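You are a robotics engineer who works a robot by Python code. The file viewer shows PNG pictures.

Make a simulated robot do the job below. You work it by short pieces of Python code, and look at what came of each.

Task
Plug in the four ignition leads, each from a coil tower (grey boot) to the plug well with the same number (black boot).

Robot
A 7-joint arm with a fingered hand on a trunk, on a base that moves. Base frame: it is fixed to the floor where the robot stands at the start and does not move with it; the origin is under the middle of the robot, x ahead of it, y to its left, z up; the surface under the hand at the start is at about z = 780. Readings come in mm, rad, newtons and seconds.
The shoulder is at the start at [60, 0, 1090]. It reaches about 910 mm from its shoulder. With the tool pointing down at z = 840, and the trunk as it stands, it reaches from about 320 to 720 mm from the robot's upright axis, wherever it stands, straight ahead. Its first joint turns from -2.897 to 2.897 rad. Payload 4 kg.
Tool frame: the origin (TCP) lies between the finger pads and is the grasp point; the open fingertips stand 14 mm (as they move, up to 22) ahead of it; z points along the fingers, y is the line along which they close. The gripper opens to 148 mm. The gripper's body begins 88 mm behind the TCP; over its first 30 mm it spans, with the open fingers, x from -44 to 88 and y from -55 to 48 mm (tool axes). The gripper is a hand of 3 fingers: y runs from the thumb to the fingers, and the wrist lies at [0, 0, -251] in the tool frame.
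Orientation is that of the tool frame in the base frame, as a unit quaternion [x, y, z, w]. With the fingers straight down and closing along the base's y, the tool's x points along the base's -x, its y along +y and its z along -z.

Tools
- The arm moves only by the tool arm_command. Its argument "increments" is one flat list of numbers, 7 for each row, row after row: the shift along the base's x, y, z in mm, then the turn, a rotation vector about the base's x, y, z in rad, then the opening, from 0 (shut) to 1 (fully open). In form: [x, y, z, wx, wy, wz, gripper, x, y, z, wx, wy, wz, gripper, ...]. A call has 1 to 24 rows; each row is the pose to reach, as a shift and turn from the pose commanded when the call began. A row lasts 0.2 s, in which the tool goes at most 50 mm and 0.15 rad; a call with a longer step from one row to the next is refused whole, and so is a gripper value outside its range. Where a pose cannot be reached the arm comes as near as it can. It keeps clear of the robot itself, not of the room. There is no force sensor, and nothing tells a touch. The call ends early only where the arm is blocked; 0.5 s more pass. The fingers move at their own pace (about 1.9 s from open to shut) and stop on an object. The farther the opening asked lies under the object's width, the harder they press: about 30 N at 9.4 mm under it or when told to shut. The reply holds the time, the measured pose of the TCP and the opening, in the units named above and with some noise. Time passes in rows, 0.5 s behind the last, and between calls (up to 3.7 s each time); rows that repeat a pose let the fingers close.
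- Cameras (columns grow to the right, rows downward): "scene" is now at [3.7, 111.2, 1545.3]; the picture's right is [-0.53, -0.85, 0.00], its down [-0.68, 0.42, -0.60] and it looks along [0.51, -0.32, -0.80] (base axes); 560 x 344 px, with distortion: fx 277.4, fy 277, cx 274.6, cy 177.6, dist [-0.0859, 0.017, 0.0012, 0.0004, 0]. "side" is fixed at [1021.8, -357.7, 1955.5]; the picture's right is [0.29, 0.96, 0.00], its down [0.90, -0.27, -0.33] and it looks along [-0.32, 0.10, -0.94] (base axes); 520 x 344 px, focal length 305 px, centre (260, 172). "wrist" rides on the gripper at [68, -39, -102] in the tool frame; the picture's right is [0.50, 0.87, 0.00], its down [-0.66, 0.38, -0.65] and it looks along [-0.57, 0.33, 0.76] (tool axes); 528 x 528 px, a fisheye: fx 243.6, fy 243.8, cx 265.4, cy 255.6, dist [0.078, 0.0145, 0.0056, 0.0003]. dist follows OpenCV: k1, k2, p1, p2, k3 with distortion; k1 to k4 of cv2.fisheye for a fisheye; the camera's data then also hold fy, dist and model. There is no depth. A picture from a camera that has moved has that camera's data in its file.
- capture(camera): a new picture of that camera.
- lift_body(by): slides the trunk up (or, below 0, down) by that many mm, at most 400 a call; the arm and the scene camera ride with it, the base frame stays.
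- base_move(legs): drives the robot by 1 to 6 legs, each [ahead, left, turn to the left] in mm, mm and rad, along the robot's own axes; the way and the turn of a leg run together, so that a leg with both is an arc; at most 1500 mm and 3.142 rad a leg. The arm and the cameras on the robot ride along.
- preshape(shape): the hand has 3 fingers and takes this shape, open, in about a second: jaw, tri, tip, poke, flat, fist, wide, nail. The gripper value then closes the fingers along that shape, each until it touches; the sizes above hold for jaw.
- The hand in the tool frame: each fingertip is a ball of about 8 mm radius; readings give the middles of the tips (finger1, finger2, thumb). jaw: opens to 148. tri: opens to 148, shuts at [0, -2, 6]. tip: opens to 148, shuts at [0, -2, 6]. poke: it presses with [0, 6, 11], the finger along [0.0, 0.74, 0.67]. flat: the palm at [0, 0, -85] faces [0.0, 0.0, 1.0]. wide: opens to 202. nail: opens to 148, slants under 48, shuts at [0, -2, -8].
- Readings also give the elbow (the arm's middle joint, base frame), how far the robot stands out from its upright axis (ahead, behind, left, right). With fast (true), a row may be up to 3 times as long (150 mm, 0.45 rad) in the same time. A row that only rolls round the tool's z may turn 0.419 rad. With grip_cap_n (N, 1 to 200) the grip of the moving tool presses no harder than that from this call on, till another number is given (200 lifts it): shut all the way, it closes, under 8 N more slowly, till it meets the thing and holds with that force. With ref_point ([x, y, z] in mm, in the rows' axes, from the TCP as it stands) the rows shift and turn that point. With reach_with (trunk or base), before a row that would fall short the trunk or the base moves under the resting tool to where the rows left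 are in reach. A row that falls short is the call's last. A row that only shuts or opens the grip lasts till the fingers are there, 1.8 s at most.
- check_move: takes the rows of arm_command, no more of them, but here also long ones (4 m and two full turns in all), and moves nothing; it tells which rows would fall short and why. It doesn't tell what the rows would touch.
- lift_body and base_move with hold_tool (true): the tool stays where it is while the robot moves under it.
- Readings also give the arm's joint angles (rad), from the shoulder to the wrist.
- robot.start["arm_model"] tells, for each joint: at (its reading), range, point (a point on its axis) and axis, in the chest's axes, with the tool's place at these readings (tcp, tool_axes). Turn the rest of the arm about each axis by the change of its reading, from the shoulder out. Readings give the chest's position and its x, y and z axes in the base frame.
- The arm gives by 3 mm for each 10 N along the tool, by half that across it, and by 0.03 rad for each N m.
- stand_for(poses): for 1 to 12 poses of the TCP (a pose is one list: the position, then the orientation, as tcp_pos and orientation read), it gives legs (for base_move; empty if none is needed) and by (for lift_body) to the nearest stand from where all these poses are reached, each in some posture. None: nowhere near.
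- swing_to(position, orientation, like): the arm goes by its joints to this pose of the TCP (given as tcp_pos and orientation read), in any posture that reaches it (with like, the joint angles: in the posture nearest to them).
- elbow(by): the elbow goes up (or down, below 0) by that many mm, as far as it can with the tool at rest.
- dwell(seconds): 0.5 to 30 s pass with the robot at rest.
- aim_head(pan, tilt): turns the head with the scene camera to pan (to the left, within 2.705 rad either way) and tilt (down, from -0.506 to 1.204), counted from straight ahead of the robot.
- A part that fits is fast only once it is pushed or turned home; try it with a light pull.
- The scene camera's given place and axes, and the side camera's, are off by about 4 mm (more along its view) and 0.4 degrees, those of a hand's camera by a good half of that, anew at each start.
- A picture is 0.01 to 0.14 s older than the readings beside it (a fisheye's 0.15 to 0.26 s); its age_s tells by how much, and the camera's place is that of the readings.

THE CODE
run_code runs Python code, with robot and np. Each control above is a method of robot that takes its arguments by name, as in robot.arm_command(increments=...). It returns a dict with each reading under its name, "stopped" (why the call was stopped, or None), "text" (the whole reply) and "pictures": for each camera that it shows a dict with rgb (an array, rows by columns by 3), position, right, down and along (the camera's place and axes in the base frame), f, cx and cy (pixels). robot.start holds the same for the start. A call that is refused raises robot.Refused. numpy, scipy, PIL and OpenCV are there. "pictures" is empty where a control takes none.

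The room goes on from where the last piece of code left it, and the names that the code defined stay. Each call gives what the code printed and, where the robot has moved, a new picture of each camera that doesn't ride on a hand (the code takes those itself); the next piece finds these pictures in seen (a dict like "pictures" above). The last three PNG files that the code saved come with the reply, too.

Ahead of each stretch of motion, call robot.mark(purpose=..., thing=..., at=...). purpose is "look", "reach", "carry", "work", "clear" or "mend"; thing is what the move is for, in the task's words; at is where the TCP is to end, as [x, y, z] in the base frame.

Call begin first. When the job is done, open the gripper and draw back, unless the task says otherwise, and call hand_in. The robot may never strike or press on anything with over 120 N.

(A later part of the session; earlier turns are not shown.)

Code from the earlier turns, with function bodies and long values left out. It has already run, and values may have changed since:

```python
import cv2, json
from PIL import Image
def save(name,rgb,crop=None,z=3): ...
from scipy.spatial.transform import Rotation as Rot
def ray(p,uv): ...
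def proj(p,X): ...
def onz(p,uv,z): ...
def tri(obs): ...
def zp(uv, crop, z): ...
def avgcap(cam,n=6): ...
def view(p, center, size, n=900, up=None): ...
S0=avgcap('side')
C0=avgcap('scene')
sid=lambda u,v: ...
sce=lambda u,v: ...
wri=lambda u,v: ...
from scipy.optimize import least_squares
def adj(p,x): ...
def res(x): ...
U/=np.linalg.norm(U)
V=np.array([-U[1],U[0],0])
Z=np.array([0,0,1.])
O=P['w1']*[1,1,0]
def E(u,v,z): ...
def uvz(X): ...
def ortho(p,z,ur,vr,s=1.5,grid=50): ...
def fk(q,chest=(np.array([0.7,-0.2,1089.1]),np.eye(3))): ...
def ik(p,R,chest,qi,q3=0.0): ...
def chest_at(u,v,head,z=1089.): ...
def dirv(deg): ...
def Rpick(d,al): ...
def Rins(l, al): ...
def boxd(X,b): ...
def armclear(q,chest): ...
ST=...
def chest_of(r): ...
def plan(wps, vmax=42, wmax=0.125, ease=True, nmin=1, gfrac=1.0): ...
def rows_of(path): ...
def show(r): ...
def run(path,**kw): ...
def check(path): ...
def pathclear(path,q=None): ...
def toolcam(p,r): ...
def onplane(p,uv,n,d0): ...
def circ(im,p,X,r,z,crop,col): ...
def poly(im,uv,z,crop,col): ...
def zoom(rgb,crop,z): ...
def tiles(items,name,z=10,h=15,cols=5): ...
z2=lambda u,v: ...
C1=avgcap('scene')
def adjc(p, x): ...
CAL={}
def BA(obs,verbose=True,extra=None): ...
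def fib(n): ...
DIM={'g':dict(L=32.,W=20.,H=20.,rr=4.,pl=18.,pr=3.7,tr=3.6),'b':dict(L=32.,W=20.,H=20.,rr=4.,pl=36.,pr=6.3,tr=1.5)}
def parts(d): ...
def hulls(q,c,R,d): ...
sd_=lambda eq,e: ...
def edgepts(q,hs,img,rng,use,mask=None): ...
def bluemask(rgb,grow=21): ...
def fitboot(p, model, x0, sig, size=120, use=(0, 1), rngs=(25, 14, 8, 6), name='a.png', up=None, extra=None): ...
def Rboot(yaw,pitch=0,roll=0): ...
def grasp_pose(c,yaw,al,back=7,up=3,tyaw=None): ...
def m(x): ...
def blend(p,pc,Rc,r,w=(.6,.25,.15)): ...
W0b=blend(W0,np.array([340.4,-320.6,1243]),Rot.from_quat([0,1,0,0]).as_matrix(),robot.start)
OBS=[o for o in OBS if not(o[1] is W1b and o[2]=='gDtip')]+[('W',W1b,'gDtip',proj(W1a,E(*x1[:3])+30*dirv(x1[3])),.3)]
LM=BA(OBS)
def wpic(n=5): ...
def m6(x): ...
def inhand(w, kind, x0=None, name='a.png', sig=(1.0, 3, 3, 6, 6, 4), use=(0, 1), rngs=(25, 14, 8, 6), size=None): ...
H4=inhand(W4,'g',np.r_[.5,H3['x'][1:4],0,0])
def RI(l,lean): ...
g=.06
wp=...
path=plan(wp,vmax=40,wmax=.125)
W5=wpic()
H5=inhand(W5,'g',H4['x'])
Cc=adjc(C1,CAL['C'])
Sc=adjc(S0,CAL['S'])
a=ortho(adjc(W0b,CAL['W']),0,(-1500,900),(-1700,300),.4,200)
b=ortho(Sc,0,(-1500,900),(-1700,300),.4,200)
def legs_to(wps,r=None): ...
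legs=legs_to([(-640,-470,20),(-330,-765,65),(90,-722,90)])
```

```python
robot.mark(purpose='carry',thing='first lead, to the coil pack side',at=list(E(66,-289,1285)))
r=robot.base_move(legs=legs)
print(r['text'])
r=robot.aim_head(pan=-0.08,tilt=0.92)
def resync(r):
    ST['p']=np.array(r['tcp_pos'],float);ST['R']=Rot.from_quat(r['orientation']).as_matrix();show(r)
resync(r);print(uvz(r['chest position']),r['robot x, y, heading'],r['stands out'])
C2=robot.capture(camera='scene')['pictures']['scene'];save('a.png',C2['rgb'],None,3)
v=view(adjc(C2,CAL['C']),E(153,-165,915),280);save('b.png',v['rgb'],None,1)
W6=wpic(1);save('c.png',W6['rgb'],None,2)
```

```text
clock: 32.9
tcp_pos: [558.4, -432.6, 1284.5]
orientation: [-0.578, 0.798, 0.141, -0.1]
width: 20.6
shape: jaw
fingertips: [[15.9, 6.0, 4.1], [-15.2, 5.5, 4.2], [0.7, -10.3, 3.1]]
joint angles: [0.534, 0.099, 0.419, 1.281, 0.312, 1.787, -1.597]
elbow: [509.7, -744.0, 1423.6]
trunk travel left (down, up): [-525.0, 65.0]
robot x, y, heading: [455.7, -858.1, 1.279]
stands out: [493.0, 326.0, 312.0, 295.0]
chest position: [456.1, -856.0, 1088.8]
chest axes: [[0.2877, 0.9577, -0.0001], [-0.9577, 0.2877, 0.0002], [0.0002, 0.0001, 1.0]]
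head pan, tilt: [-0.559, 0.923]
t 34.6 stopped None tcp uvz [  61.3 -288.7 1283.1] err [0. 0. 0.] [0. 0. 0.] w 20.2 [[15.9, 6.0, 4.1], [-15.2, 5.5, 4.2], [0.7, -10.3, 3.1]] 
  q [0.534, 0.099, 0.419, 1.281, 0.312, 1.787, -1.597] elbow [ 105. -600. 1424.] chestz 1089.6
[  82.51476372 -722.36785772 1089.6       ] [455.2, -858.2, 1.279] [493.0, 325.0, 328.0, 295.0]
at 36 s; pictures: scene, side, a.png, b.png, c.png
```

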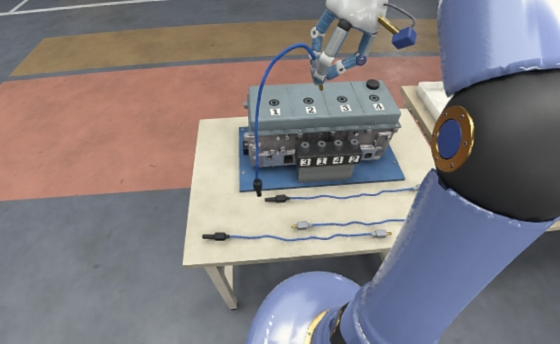

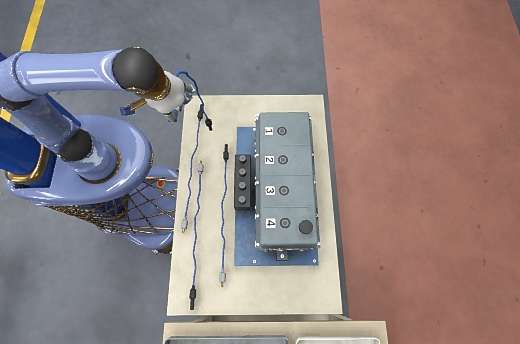

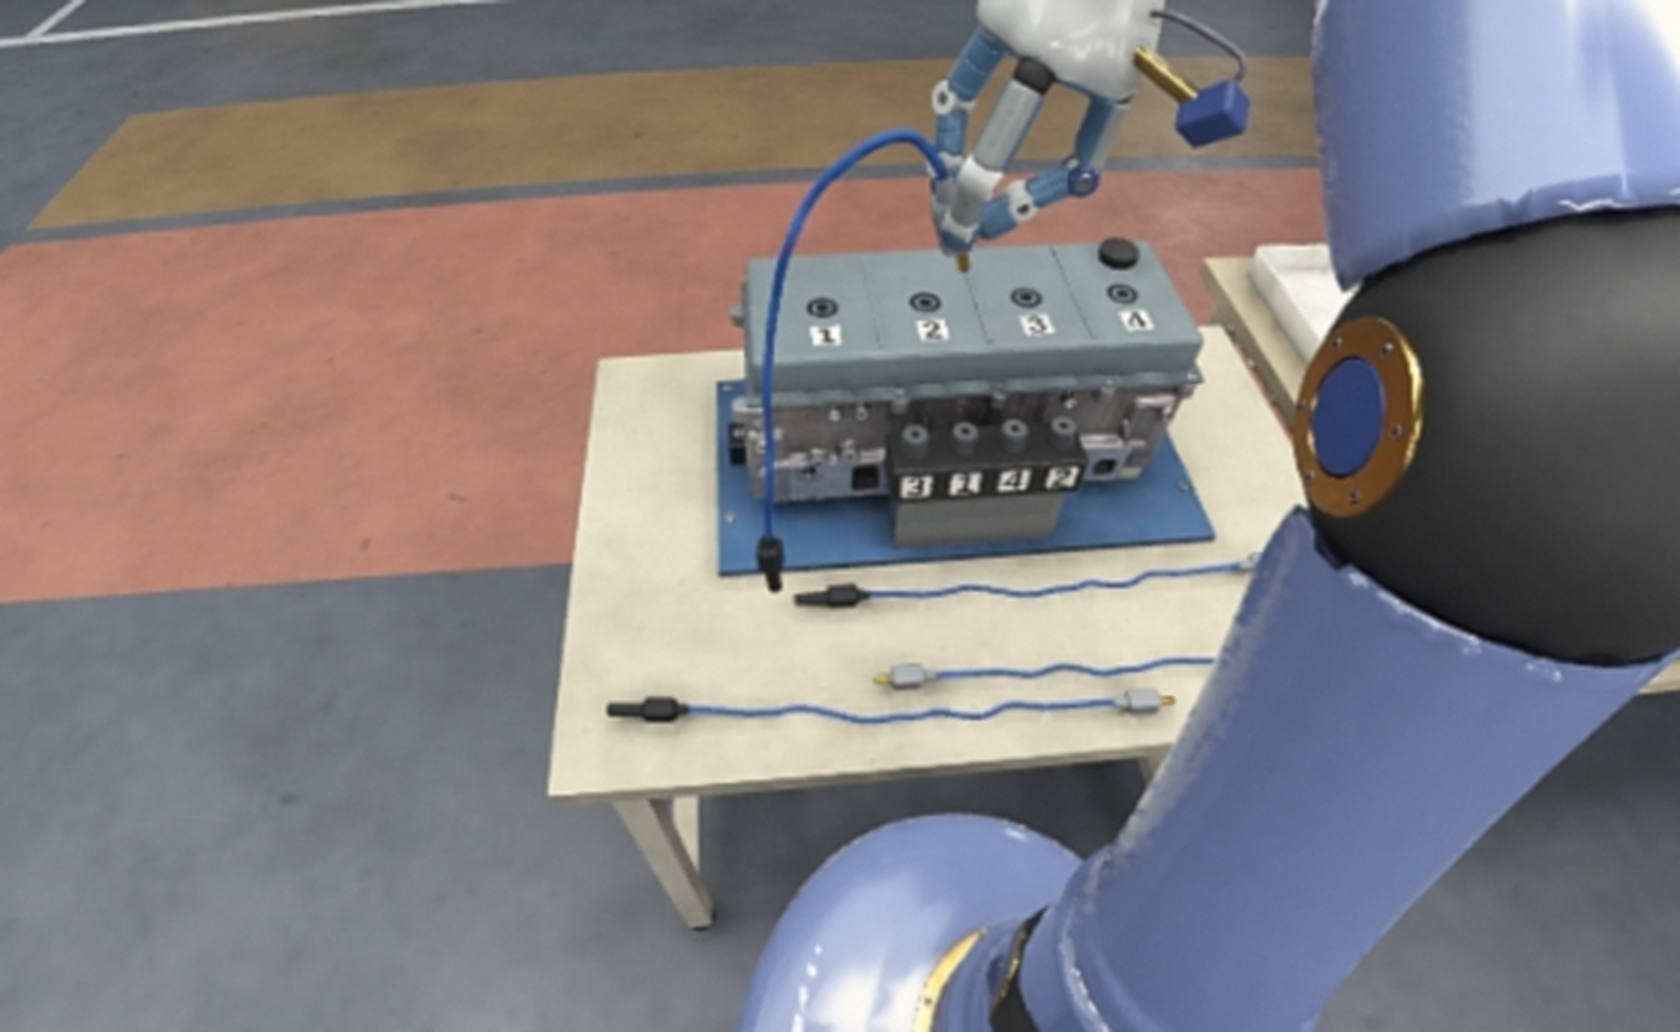

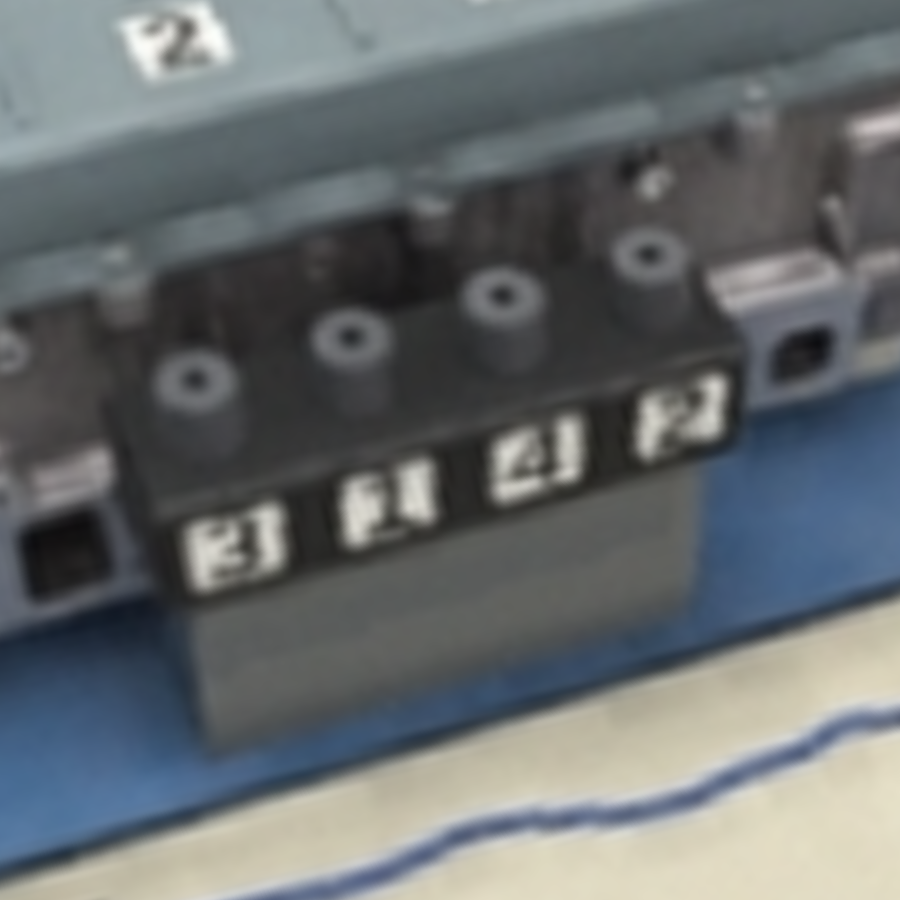

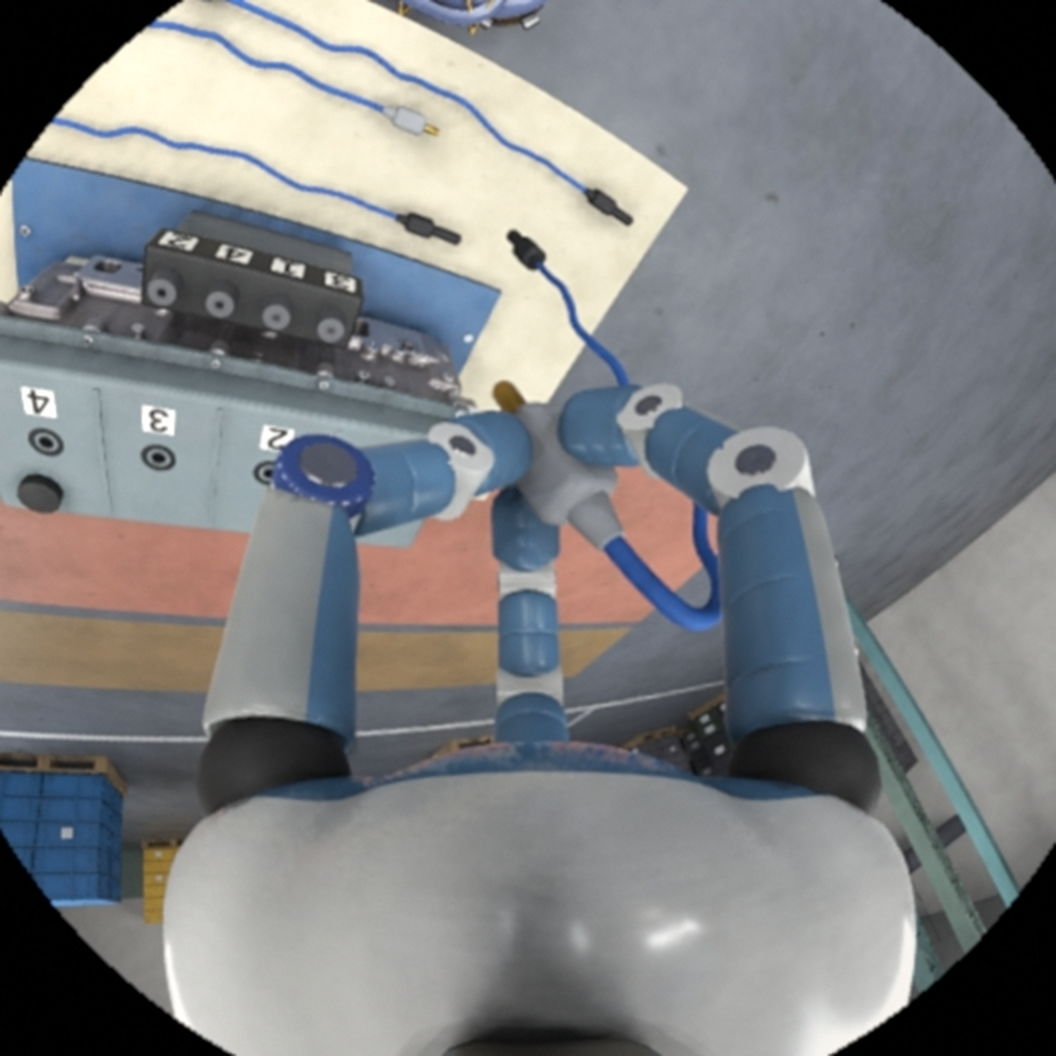

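```python
def patch(p,X,half=22,s=8):
    g=(np.arange(2*half*s)+.5)/s-half
    G=np.array(X)+g[None,:,None]*U-g[:,None,None]*V
    uv=proj(p,G).astype(np.float32);return cv2.remap(p['rgb'],uv[...,0],uv[...,1],cv2.INTER_CUBIC)
def ringfit(p,X,rmax,half=22,s=8,rmin=0,maskblue=False,search=5):
    im=patch(p,X,half,s);gr=im.astype(float).mean(2);n=gr.shape[0];g=(np.arange(n)+.5)/s-half
    yy,xx=np.meshgrid(g,g,indexing='ij');ok=np.ones_like(gr,bool)
    if maskblue is not False: ok=~maskblue(im)
    def cost(c):
        rr=np.hypot(xx-c[0],yy-c[1]);mk=(rr<rmax)&(rr>=rmin)&ok;b=(rr[mk]*2).astype(int);v=gr[mk]
        mean=np.bincount(b,v)/np.maximum(np.bincount(b),1);return ((v-mean[b])**2).mean()/(v.var()+1e-6)
    best=min(((cost((a,b)),a,b) for a in np.arange(-search,search+.1,1) for b in np.arange(-search,search+.1,1)))
    from scipy.optimize import minimize
    o=minimize(cost,best[1:],method='Nelder-Mead',options=dict(xatol=.03,fatol=1e-5,initial_simplex=np.array(best[1:])+np.array([[0,0],[.5,0],[0,.5]])));c=o.x
    cc=tuple(int(round((a+half)*s-.5)) for a in c);im=im.copy()
    cv2.drawMarker(im,cc,(255,0,0),cv2.MARKER_CROSS,12,1);cv2.circle(im,cc,int(rmax*s),(255,0,0),1,cv2.LINE_AA)
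    return np.array(X)+c[0]*U-c[1]*V,o.fun,im
def addobs(ty,raw,names,add=True,sig=.3):
    p=adjc(raw,CAL[ty]);ims=[]
    for n in names:
        X,f,im=ringfit(p,LM[n],11.5 if n[0]=='t' else 19,s=5);print(n,(uvz(X)-uvz(LM[n])).round(1)[:2],round(f,2),end='; ')
        ims.append(im)
        if add and f<.5: OBS.append((ty,raw,n,proj(p,X),sig))
    print();return np.hstack(ims+[np.zeros_like(ims[0])]*(8-len(ims)))
alln=['t1','t2','t3','t4','w1','w2','w3','w4']
OBS=[o for o in OBS if o[2] not in alln]
rows=[addobs('S',S0,alln[4:]),addobs('C',C0,alln),addobs('W',W0b,['t1','t2','t3']+alln[4:]),addobs('W',W5['raw'],alln[4:]),addobs('C',C2,alln),addobs('W',W6['raw'],alln[:4]+alln[6:])]
Image.fromarray(np.vstack(rows)).save('a.png')
LM=BA(OBS)
```

```text
w1 [-0.7  0. ] 0.08; w2 [-0.   0.5] 0.06; w3 [-0.5  0.3] 0.07; w4 [-0.2  0.2] 0.05; 
t1 [ 1.7 -0. ] 0.05; t2 [ 1.9 -0.7] 0.03; t3 [ 1.8 -0.5] 0.06; t4 [ 7.4 -6.8] 0.77; w1 [ 0.6 -0.1] 0.1; w2 [0.8 0. ] 0.13; w3 [-0.  0.] 0.13; w4 [-0.5  0.2] 0.11; 
t1 [ 1.1 -0.2] 0.08; t2 [ 1.1 -0.8] 0.06; t3 [ 1.1 -0.8] 0.06; w1 [ 0.3 -0.8] 0.05; w2 [ 0.6 -0.6] 0.07; w3 [-0.2 -1. ] 0.09; w4 [-0.6 -1.4] 0.11; 
w1 [-1.   2.1] 0.02; w2 [-1.   2.4] 0.02; w3 [-2.5  2.3] 0.04; w4 [-3.3  2.1] 0.1; 
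t1 [1.5 0.3] 0.1; t2 [ 2.  -0.1] 0.06; t3 [2.3 0. ] 0.05; t4 [ 2.9 -0. ] 0.03; w1 [ 0.3 -0.8] 0.13; w2 [ 1.1 -0.1] 0.08; w3 [0.9 0.2] 0.15; w4 [1.5 0.5] 0.13; 
t1 [ 0.1 -2. ] 0.08; t2 [ 0.2 -2.3] 0.05; t3 [ 0.4 -2. ] 0.04; t4 [ 0.5 -2.3] 0.03; w3 [-1.4 -3. ] 0.04; w4 [-1.7 -2.9] 0.03; 
cost 23.338553400630595 80
S [ 1.6  0.2 -4.5] [0.0003 0.0033 0.0024] [2.5 2.3 3.1]
C [4.9 0.  8. ] [0.0004 0.0014 0.0033] [2.5 1.8 1.4]
W [-0.6  2.5 -3.2] [-0.     -0.0033 -0.0046] [0.4 0.8 0.6]
bB [   3.2 -218.5  793.3] [2.  1.6 3.8]
bB_tip [ -46.7 -218.7  790.7] [1.9 1.6 3.9]
brk [-97.3  -2.  829.2] [0.8 1.  1. ]
c_fr [ 608.  -410.1  777. ] [2.1 2.1 1. ]
c_nl [-294.5  209.7  777. ] [1.  0.6 0.9]
c_nr [-293.2 -411.5  777. ] [1.  0.9 1. ]
gA [  60.1 -320.1  794.5] [2.1 1.8 3.9]
gA_tip [  27.4 -321.5  789.8] [2.1 1.9 4.2]
gD [-163.2  167.2  794.2] [2.  2.  3.6]
gDtip [-192.5  169.6  791.1] [1.2 0.8 1.4]
p_nl [-127.6  133.3  789.5] [0.8 0.6 1. ]
p_nr [-128.3 -176.2  789.6] [1.  0.9 1. ]
pb1 [-113.5  118.7  793.8] [0.8 0.7 1. ]
pb2 [-113.4 -101.6  794. ] [0.8 0.8 1. ]
t1 [  81.4 -140.8  951.4] [0.5 0.5 1.2]
t2 [ 131.2 -140.8  951.4] [0.5 0.5 1.2]
t3 [ 181.2 -140.7  951.4] [0.6 0.5 1.2]
t4 [ 231.1 -140.4  951.4] [0.7 0.6 1.2]
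w1 [ 1.6000e+00 -1.0000e+00  1.0031e+03] [0.5 0.5 1.1]
w2 [ 109.2   -1.1 1003.1] [0.5 0.5 1.2]
w3 [ 216.6   -1.1 1003.1] [0.5 0.5 1.2]
w4 [ 3.2200e+02 -9.0000e-01  1.0031e+03] [0.6 0.6 1.2]
at 36 s; pictures: a.png
```

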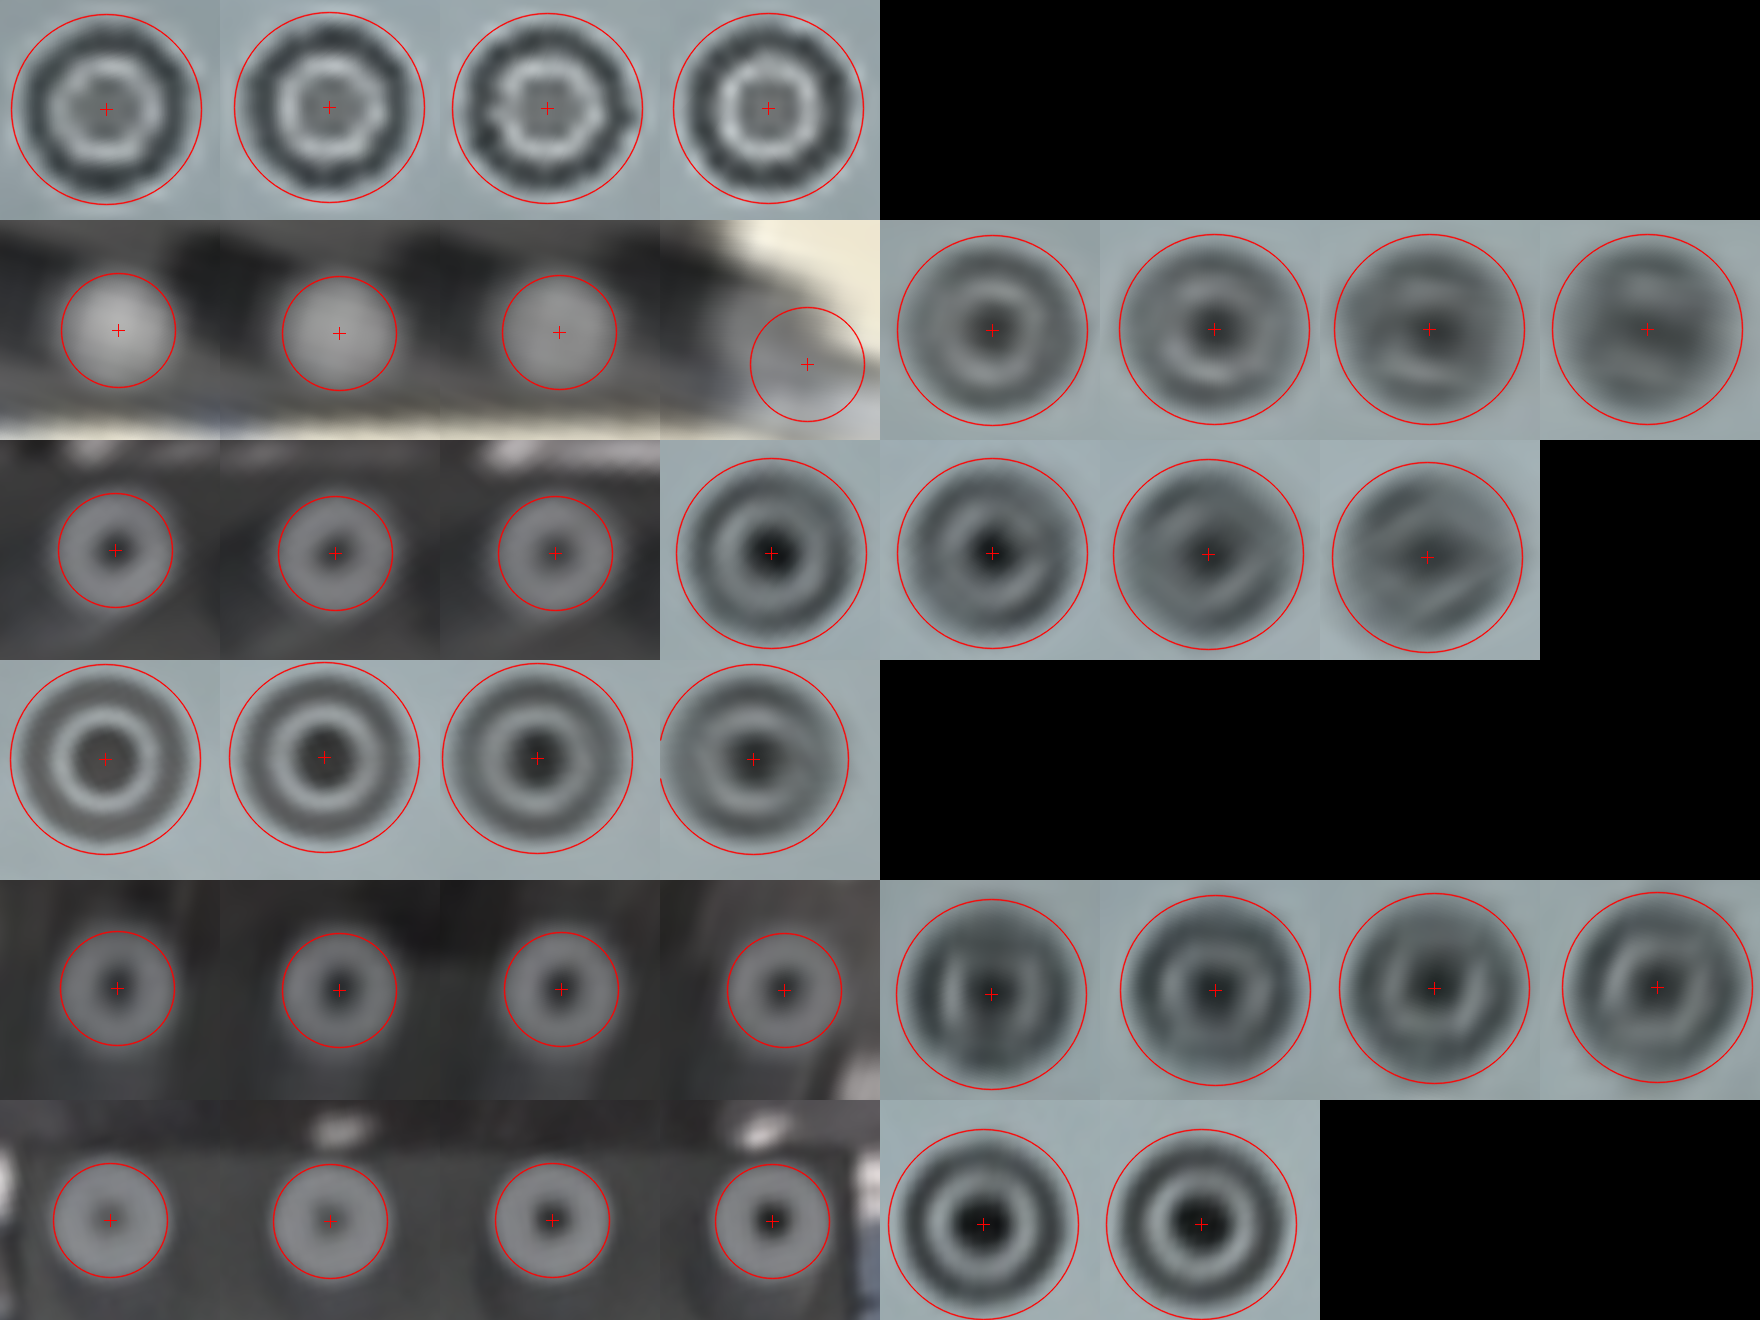

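```python
from scipy.sparse import lil_matrix
def BA(obs,verbose=True,showlm=None):
    ns=sorted(set(o[2] for o in obs));ns=[n for n in ns if sum(o[2]==n for o in obs)>1];obs=[o for o in obs if o[2] in ns]
    ix={n:i for i,n in enumerate(ns)};ci={'S':0,'C':6,'W':12}
    pics=[];
    for o in obs:
        if not any(o[1] is p[1] for p in pics):pics.append((o[0],o[1]))
    grp=[(ty,p,np.array([ix[o[2]] for o in obs if o[1] is p]),np.array([o[3] for o in obs if o[1] is p]),np.array([o[4] for o in obs if o[1] is p])) for ty,p in pics]
    X0=np.concatenate([LM[n] if n in LM else tri([(o[1],o[3]) for o in obs if o[2]==n])[0] for n in ns]);nX=len(X0)
    sg=np.array([3,3,6,.005,.005,.005]*2+[1.5,1.5,2.5,.003,.003,.003])
    sp=np.concatenate([[.6,.6,.6,.0018,.0018,.0018] if ty=='W' else [.6,.6,.6,.0008,.0008,.0008] if ty=='C' else [.01]*3+[1e-5]*3 for ty,p in pics])
    def f(x):
        Xs=x[18:18+nX].reshape(-1,3);e=x[18+nX:];r=[]
        for j,(ty,p,ii,uv,s) in enumerate(grp): r.append(((proj(adjc(p,x[ci[ty]:ci[ty]+6]+e[6*j:6*j+6]),Xs[ii])-uv)/s[:,None]).ravel())
        for gp in(['c_nl','c_nr','c_fr'],['w1','w2','w3','w4'],['t1','t2','t3','t4'],['pb1','pb2'],['p_nl','p_nr']):
            g=[Xs[ix[n]][2] for n in gp if n in ix]
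            if len(g)>1:r.append((np.array(g)-np.mean(g))/.2)
        r.append([(x[12]+.7)/.4,(x[16]+.0047)/.002])
        return np.concatenate(r+[x[:18]/sg,e/sp])
    s=least_squares(f,np.r_[CAL['S'],CAL['C'],CAL['W'],X0,np.zeros(len(sp))],x_scale='jac',loss='soft_l1')
    sd=np.sqrt(np.diag(np.linalg.inv(s.jac.T@s.jac)))
    for t,i in ci.items():CAL[t]=s.x[i:i+6]
    out={n:s.x[18+3*i:21+3*i] for n,i in ix.items()}
    if verbose:
        print('cost',round(s.cost,1),len(obs))
        for t,i in ci.items():print(t,s.x[i:i+3].round(1),s.x[i+3:i+6].round(4),sd[i:i+3].round(1))
        for n,i in ix.items():
            if showlm is None or n in showlm:print(n,np.array2string(uvz(out[n]),precision=1,suppress_small=True),sd[18+3*i:21+3*i].round(1))
    return out
np.set_printoptions(suppress=True,linewidth=160)
LM=BA(OBS,showlm=alln+['c_nl','gDtip'])
def recal(w):
    a=adjc(w['raw'],CAL['W']);a['raw']=w['raw'];return a
W6=recal(W6);H6=inhand(W6,'g',np.r_[.3,H5['x'][1:]])
def ins_pose(H,X,l,h):
    # tool pose with the boot's axis straight down, its tip h above X, the wrist toward l
    ax=H['R'][:,0];R=RI(l,np.degrees(np.arctan2(-ax[1],ax[2])));a=R@ax;w=np.cross(a,-Z)
    R=Rot.from_rotvec(w/max(np.linalg.norm(w),1e-9)*np.arcsin(np.linalg.norm(w))).as_matrix()@R
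    return X+h*Z-R@H['tip'],R
ph,Rh=ins_pose(H6,LM['t1'],-15,16)
path=plan([(E(20,-288,1180),RI(355,25),g),(E(62,-195,1075),RI(348,33),g),(ph,Rh,g)],vmax=30);check(path);pathclear(path)
```

```text
cost 13.3 80
S [ 1.3  0.2 -2.3] [0.0007 0.004  0.0033] [2.6 2.4 3.6]
C [ 3.5 -0.6  9.2] [-0.0009  0.0022  0.0034] [2.7 2.  2.4]
W [-0.6  1.7 -2. ] [-0.0005 -0.003  -0.0035] [0.4 1.3 1.2]
c_nl [-294.2  209.9  776.6] [1.4 1.2 1.4]
gDtip [-192.1  170.   791.3] [1.4 1.  1.7]
t1 [  80.8 -140.1  950.4] [0.8 0.8 1.8]
t2 [ 130.6 -140.1  950.4] [0.9 0.8 1.8]
t3 [ 180.6 -140.   950.4] [0.9 0.9 1.8]
t4 [ 230.4 -139.8  950.4] [1.1 1.  1.8]
w1 [   1.1   -0.8 1002.3] [0.7 0.8 1.6]
w2 [ 108.6   -0.9 1002.3] [0.8 0.9 1.7]
w3 [ 215.9   -0.9 1002.3] [0.9 1.  1.7]
w4 [ 321.2   -0.9 1002.3] [1.1 1.1 1.7]
in hand [-0.1   6.75 11.24 39.31 -3.    2.78] sd [0.34 0.27 0.53 0.73 0.54 2.34] tip [  1.66 -14.57  37.28]
14 rows every row is in reach
fingertips at the last pose, as now bent (base frame): [[614.0, -312.0, 1006.0], [631.0, -286.0, 1007.0], [634.0, -305.0, 998.0]]
0 [  53. -289. 1270.] [ 0.54  0.07  0.42  1.36  0.33  1.73 -1.61] 0.0 {'upper': 402, 'fore': 550, 'hand': 418, 'cam': 451}
2 [  29. -288. 1221.] [ 0.52  0.03  0.42  1.57  0.39  1.56 -1.62] 0.0 {'upper': 402, 'fore': 503, 'hand': 376, 'cam': 413}
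4 [  21. -286. 1168.] [ 0.53  0.03  0.42  1.76  0.45  1.39 -1.68] 0.0 {'upper': 402, 'fore': 451, 'hand': 331, 'cam': 372}
6 [  35. -253. 1127.] [ 0.56  0.14  0.42  1.78  0.47  1.27 -1.72] 0.0 {'upper': 402, 'fore': 398, 'hand': 278, 'cam': 318}
8 [  53. -213. 1094.] [ 0.57  0.29  0.42  1.72  0.47  1.19 -1.74] 0.0 {'upper': 402, 'fore': 348, 'hand': 227, 'cam': 268}
10 [  70. -179. 1055.] [ 0.59  0.43  0.42  1.68  0.49  1.1  -1.8 ] 0.0 {'upper': 402, 'fore': 295, 'hand': 176, 'cam': 214}
12 [  89. -149. 1013.] [ 0.62  0.57  0.42  1.64  0.54  1.02 -1.9 ] 0.0 {'upper': 402, 'fore': 241, 'hand': 125, 'cam': 158}
13 [  93. -144. 1004.] [ 0.63  0.6   0.42  1.63  0.55  1.   -1.92] 0.0 {'upper': 402, 'fore': 231, 'hand': 115, 'cam': 147}
at 36 s; pictures: scene, side, a.png
```

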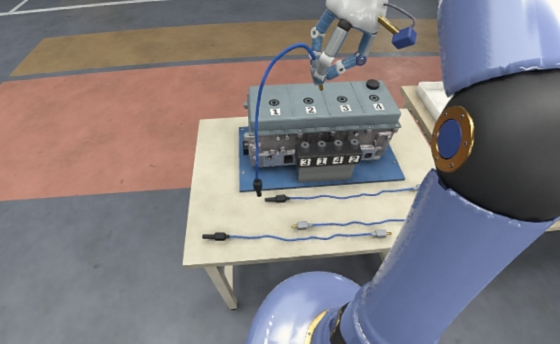

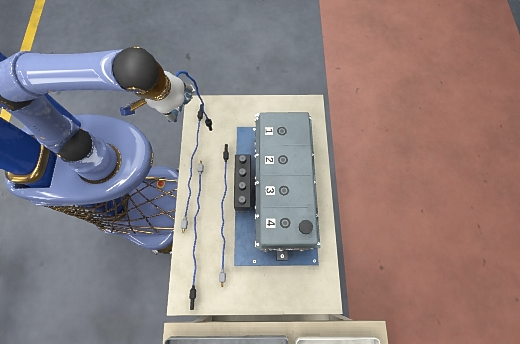

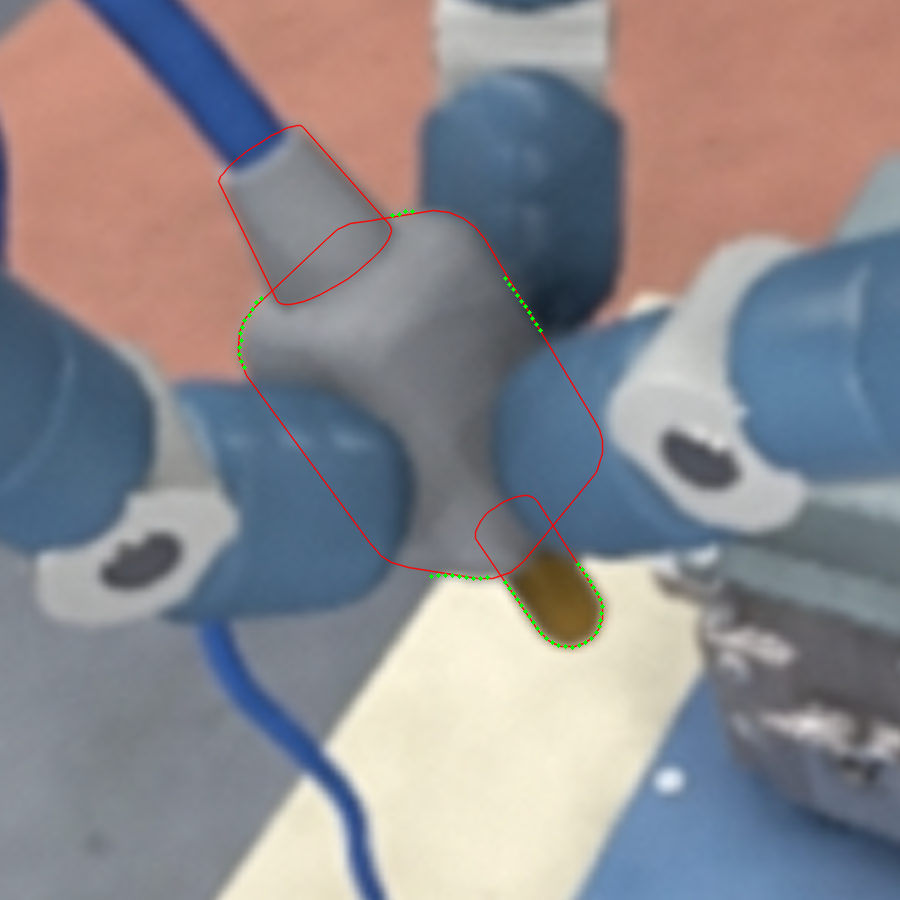

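```python
robot.mark(purpose='carry',thing='grey boot to coil tower 3',at=list(ph-32*Z))
r=run(path)
W7=wpic(2);H7=inhand(W7,'g',np.r_[.3,H6['x'][1:]],name='c.png');save('b.png',W7['rgb'],None,2)
C3=robot.capture(camera='scene')['pictures']['scene'];save('a.png',C3['rgb'],(180,60,420,270),5)
X,f,im=ringfit(W7,LM['t1'],11.5);print(uvz(X),f,'tip',uvz(W7['t']+W7['R']@H7['tip']))
```

```text
t 39.0 stopped None tcp uvz [  93.2 -143.4 1006.1] err [0.6 0.2 1.6] [ 0.003 -0.001 -0.004] w 21.9 [[15.9, 6.0, 4.1], [-15.2, 5.5, 4.2], [0.2, -10.2, 2.2]] 
  q [0.595, 0.588, 0.375, 1.623, 0.579, 1.012, -1.936] elbow [ 194. -476. 1350.] chestz 1089.6
in hand [-0.05  6.81 11.09 39.2  -2.3   3.42] sd [0.37 0.34 0.68 0.85 0.58 2.12] tip [  1.3  -14.47  37.19]
[  82.4181101  -139.73894204  950.35146343] 0.13479518288083686 tip [  81.2614334  -139.85683147  967.03189026]
at 39 s; pictures: scene, side, c.png, b.png, a.png
```

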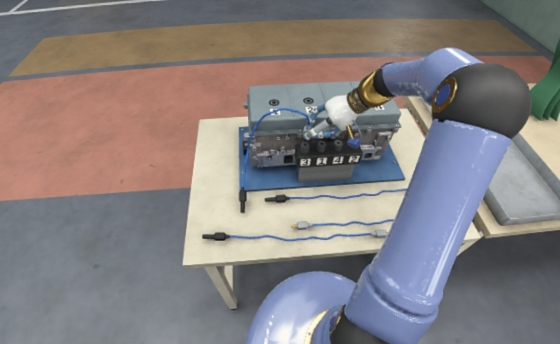

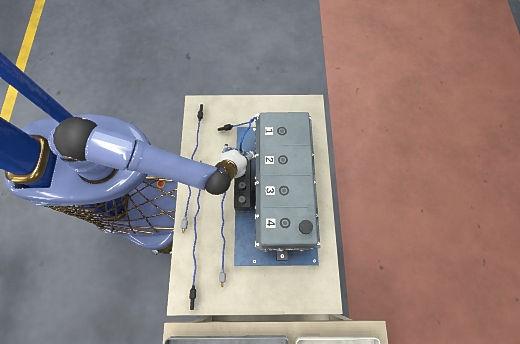

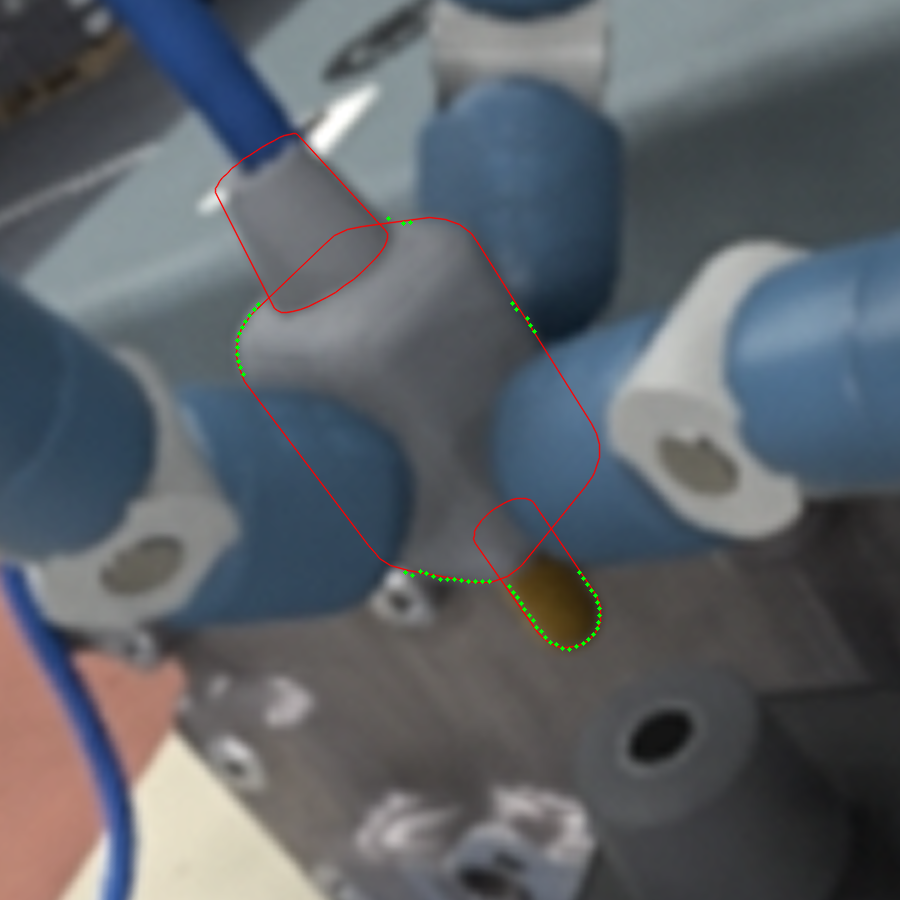

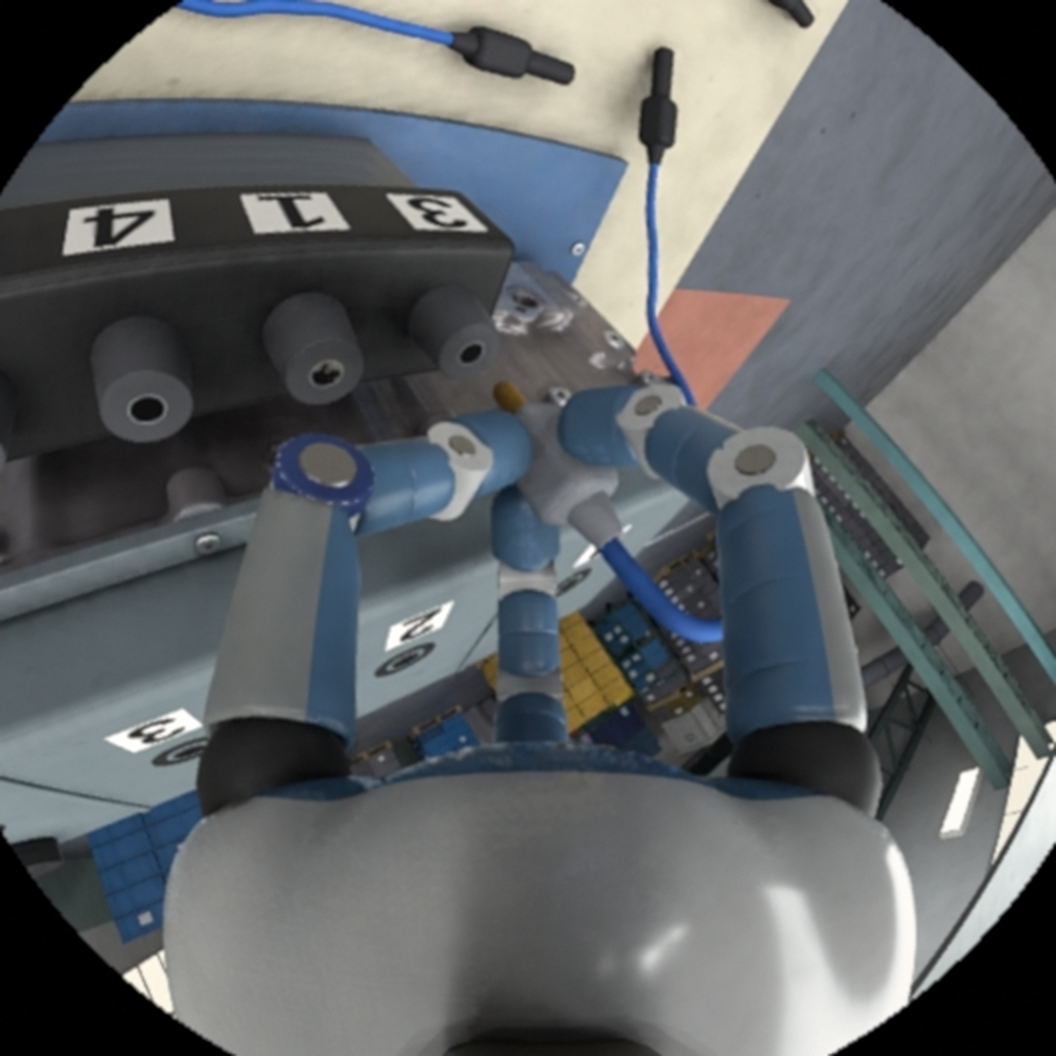

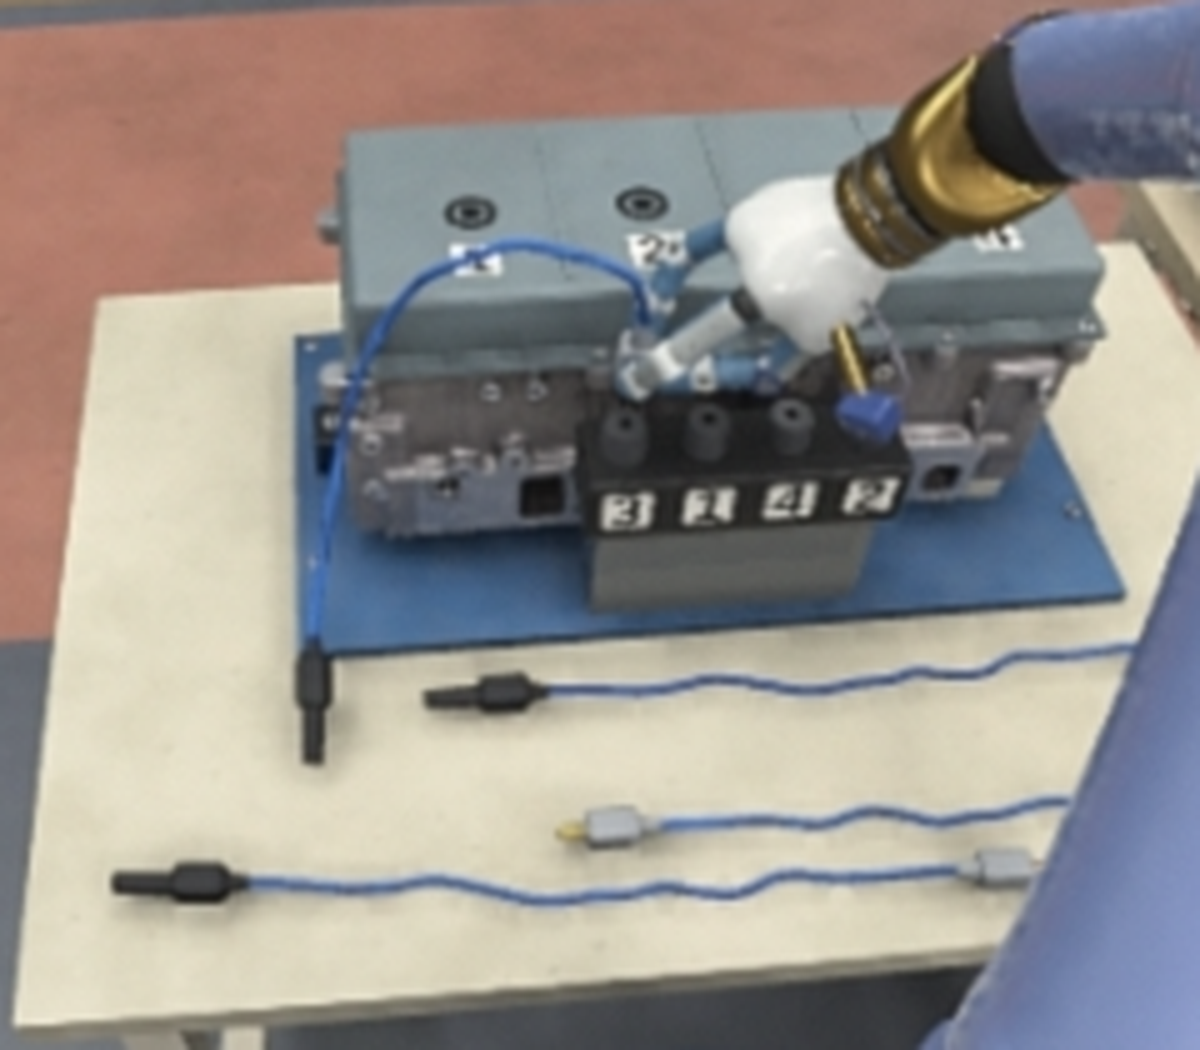

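```python
def locate(w,names,target,name='a.png',prior=2.0,rad=None,mb=False):
    obs=[];ims=[]
    for n in names:
        X,f,im=ringfit(w,LM[n],rad or (6 if n[0]=='t' else 18),s=8,search=3,maskblue=mb);ims.append(im);obs.append((n,proj(w,X)));print(n,(uvz(X)-uvz(LM[n])).round(2)[:2],round(f,2),end='; ')
    Image.fromarray(np.hstack(ims)).save(name)
    def f(x):
        return np.concatenate([(proj(w,LM[target]+x[:3]+Rot.from_rotvec(x[3:]).apply(LM[n]-LM[target]))-uv)/(.15 if n==target else .35) for n,uv in obs]+[x[:3]/prior,x[3:]/.003])
    s=least_squares(f,np.zeros(6));sd=np.sqrt(np.diag(np.linalg.inv(s.jac.T@s.jac)))
    print('\nshift',(uvz(LM[target]+s.x[:3])-uvz(LM[target])).round(2),sd[:3].round(2),'res',s.fun[:-6].round(1))
    return LM[target]+s.x[:3],obs
Xh,ob7=locate(W7,['t1','t2','t3'],'t1')
tipw=W7['t']+W7['R']@H7['tip'];print(uvz(Xh),uvz(tipw),'axis',W7['R']@H7['R'][:,0])
```

```text
t1 [1.74 0.39] 0.04; t2 [1.53 0.67] 0.23; t3 [ 0.55 -0.28] 0.04; 
shift [ 0.87  1.43 -1.13] [0.1  0.24 0.24] res [-0.3  0.1  1.2 -1.9 -0.4  1.4]
[  81.6195883  -138.66492184  949.22141373] [  81.2614334  -139.85683147  967.03189026] axis [ 0.00482209  0.01212112 -0.99991491]
at 39 s; pictures: a.png
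```

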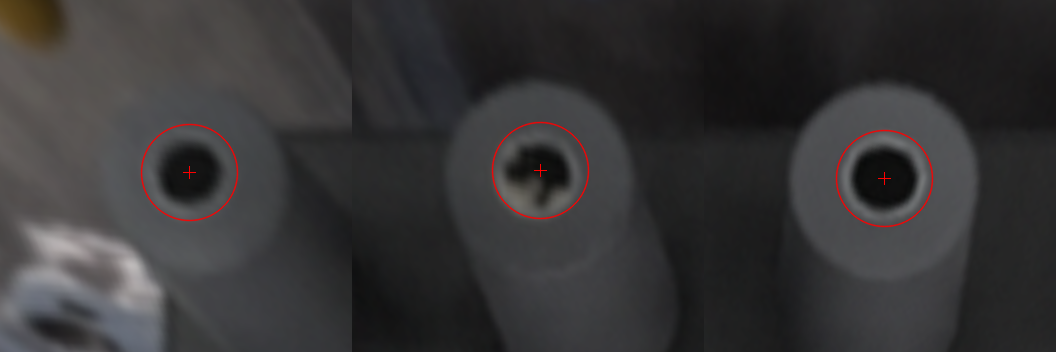

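```python
def overlay(w,H,kind,X,name='a.png',size=70,rs=(4.1,12)):
    q=view(w,X+8*Z,size,900);im=q['rgb'].astype(float);im=(255*(im/255)**.7).astype(np.uint8)
    tip=w['t']+w['R']@H['tip'];t=np.linspace(0,2*np.pi,50)[:,None];cir=np.cos(t)*U+np.sin(t)*V
    for rr in rs: poly(im,proj(q,X+rr*cir),1,(0,0),(0,255,0))
    foot=np.r_[tip[:2],X[2]];poly(im,proj(q,foot+DIM[kind]['pr']*cir),1,(0,0),(255,0,0))
    poly(im,hulls(q,w['t']+w['R']@H['c'],w['R']@H['R'],DIM[kind])[1][0],1,(0,0),(255,255,0))
    Image.fromarray(im).save(name);print('hole-tip',(uvz(X)-uvz(tip)).round(2),'axis',(uvz(w['R']@H['R'][:,0]+O)).round(3))
robot.mark(purpose='work',thing='grey boot into coil tower 3',at=list(ST['p']-35*Z))
p1=ST['p']+(Xh+2.5*Z-tipw)
r=run(plan([(p1,ST['R'],g)],vmax=8))
W8=wpic(2);H8=inhand(W8,'g',np.r_[.3,H7['x'][1:]],name='c.png',rngs=(10,8,6))
Xh8,_=locate(W8,['t2','t3'],'t1',name='b.png');overlay(W8,H8,'g',Xh8)
```

```text
t 40.1 stopped None tcp uvz [  94.1 -140.6  989.6] err [1.2 1.8 0.4] [ 0.002 -0.002 -0.004] w 21.9 [[15.9, 6.0, 4.1], [-15.2, 5.5, 4.2], [0.2, -10.2, 2.2]] 
  q [0.595, 0.613, 0.375, 1.632, 0.581, 0.983, -1.957] elbow [ 200. -475. 1344.] chestz 1089.6
in hand [-0.7   7.37 11.55 40.75 -3.98  0.72] sd [0.39 0.36 0.69 1.   0.63 2.4 ] tip [  1.64 -14.57  37.02]
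t2 [ 0.39 -1.45] 0.05; t3 [-0.48 -1.3 ] 0.05; 
shift [-0.27  0.14 -1.51] [0.16 0.5  0.5 ] res [ 0.2  0.2 -0.2 -0.2]
hole-tip [-1.22 -1.3  -2.54] axis [ 0.02  -0.022 -1.   ]
at 40 s; pictures: scene, side, c.png, b.png, a.png
```

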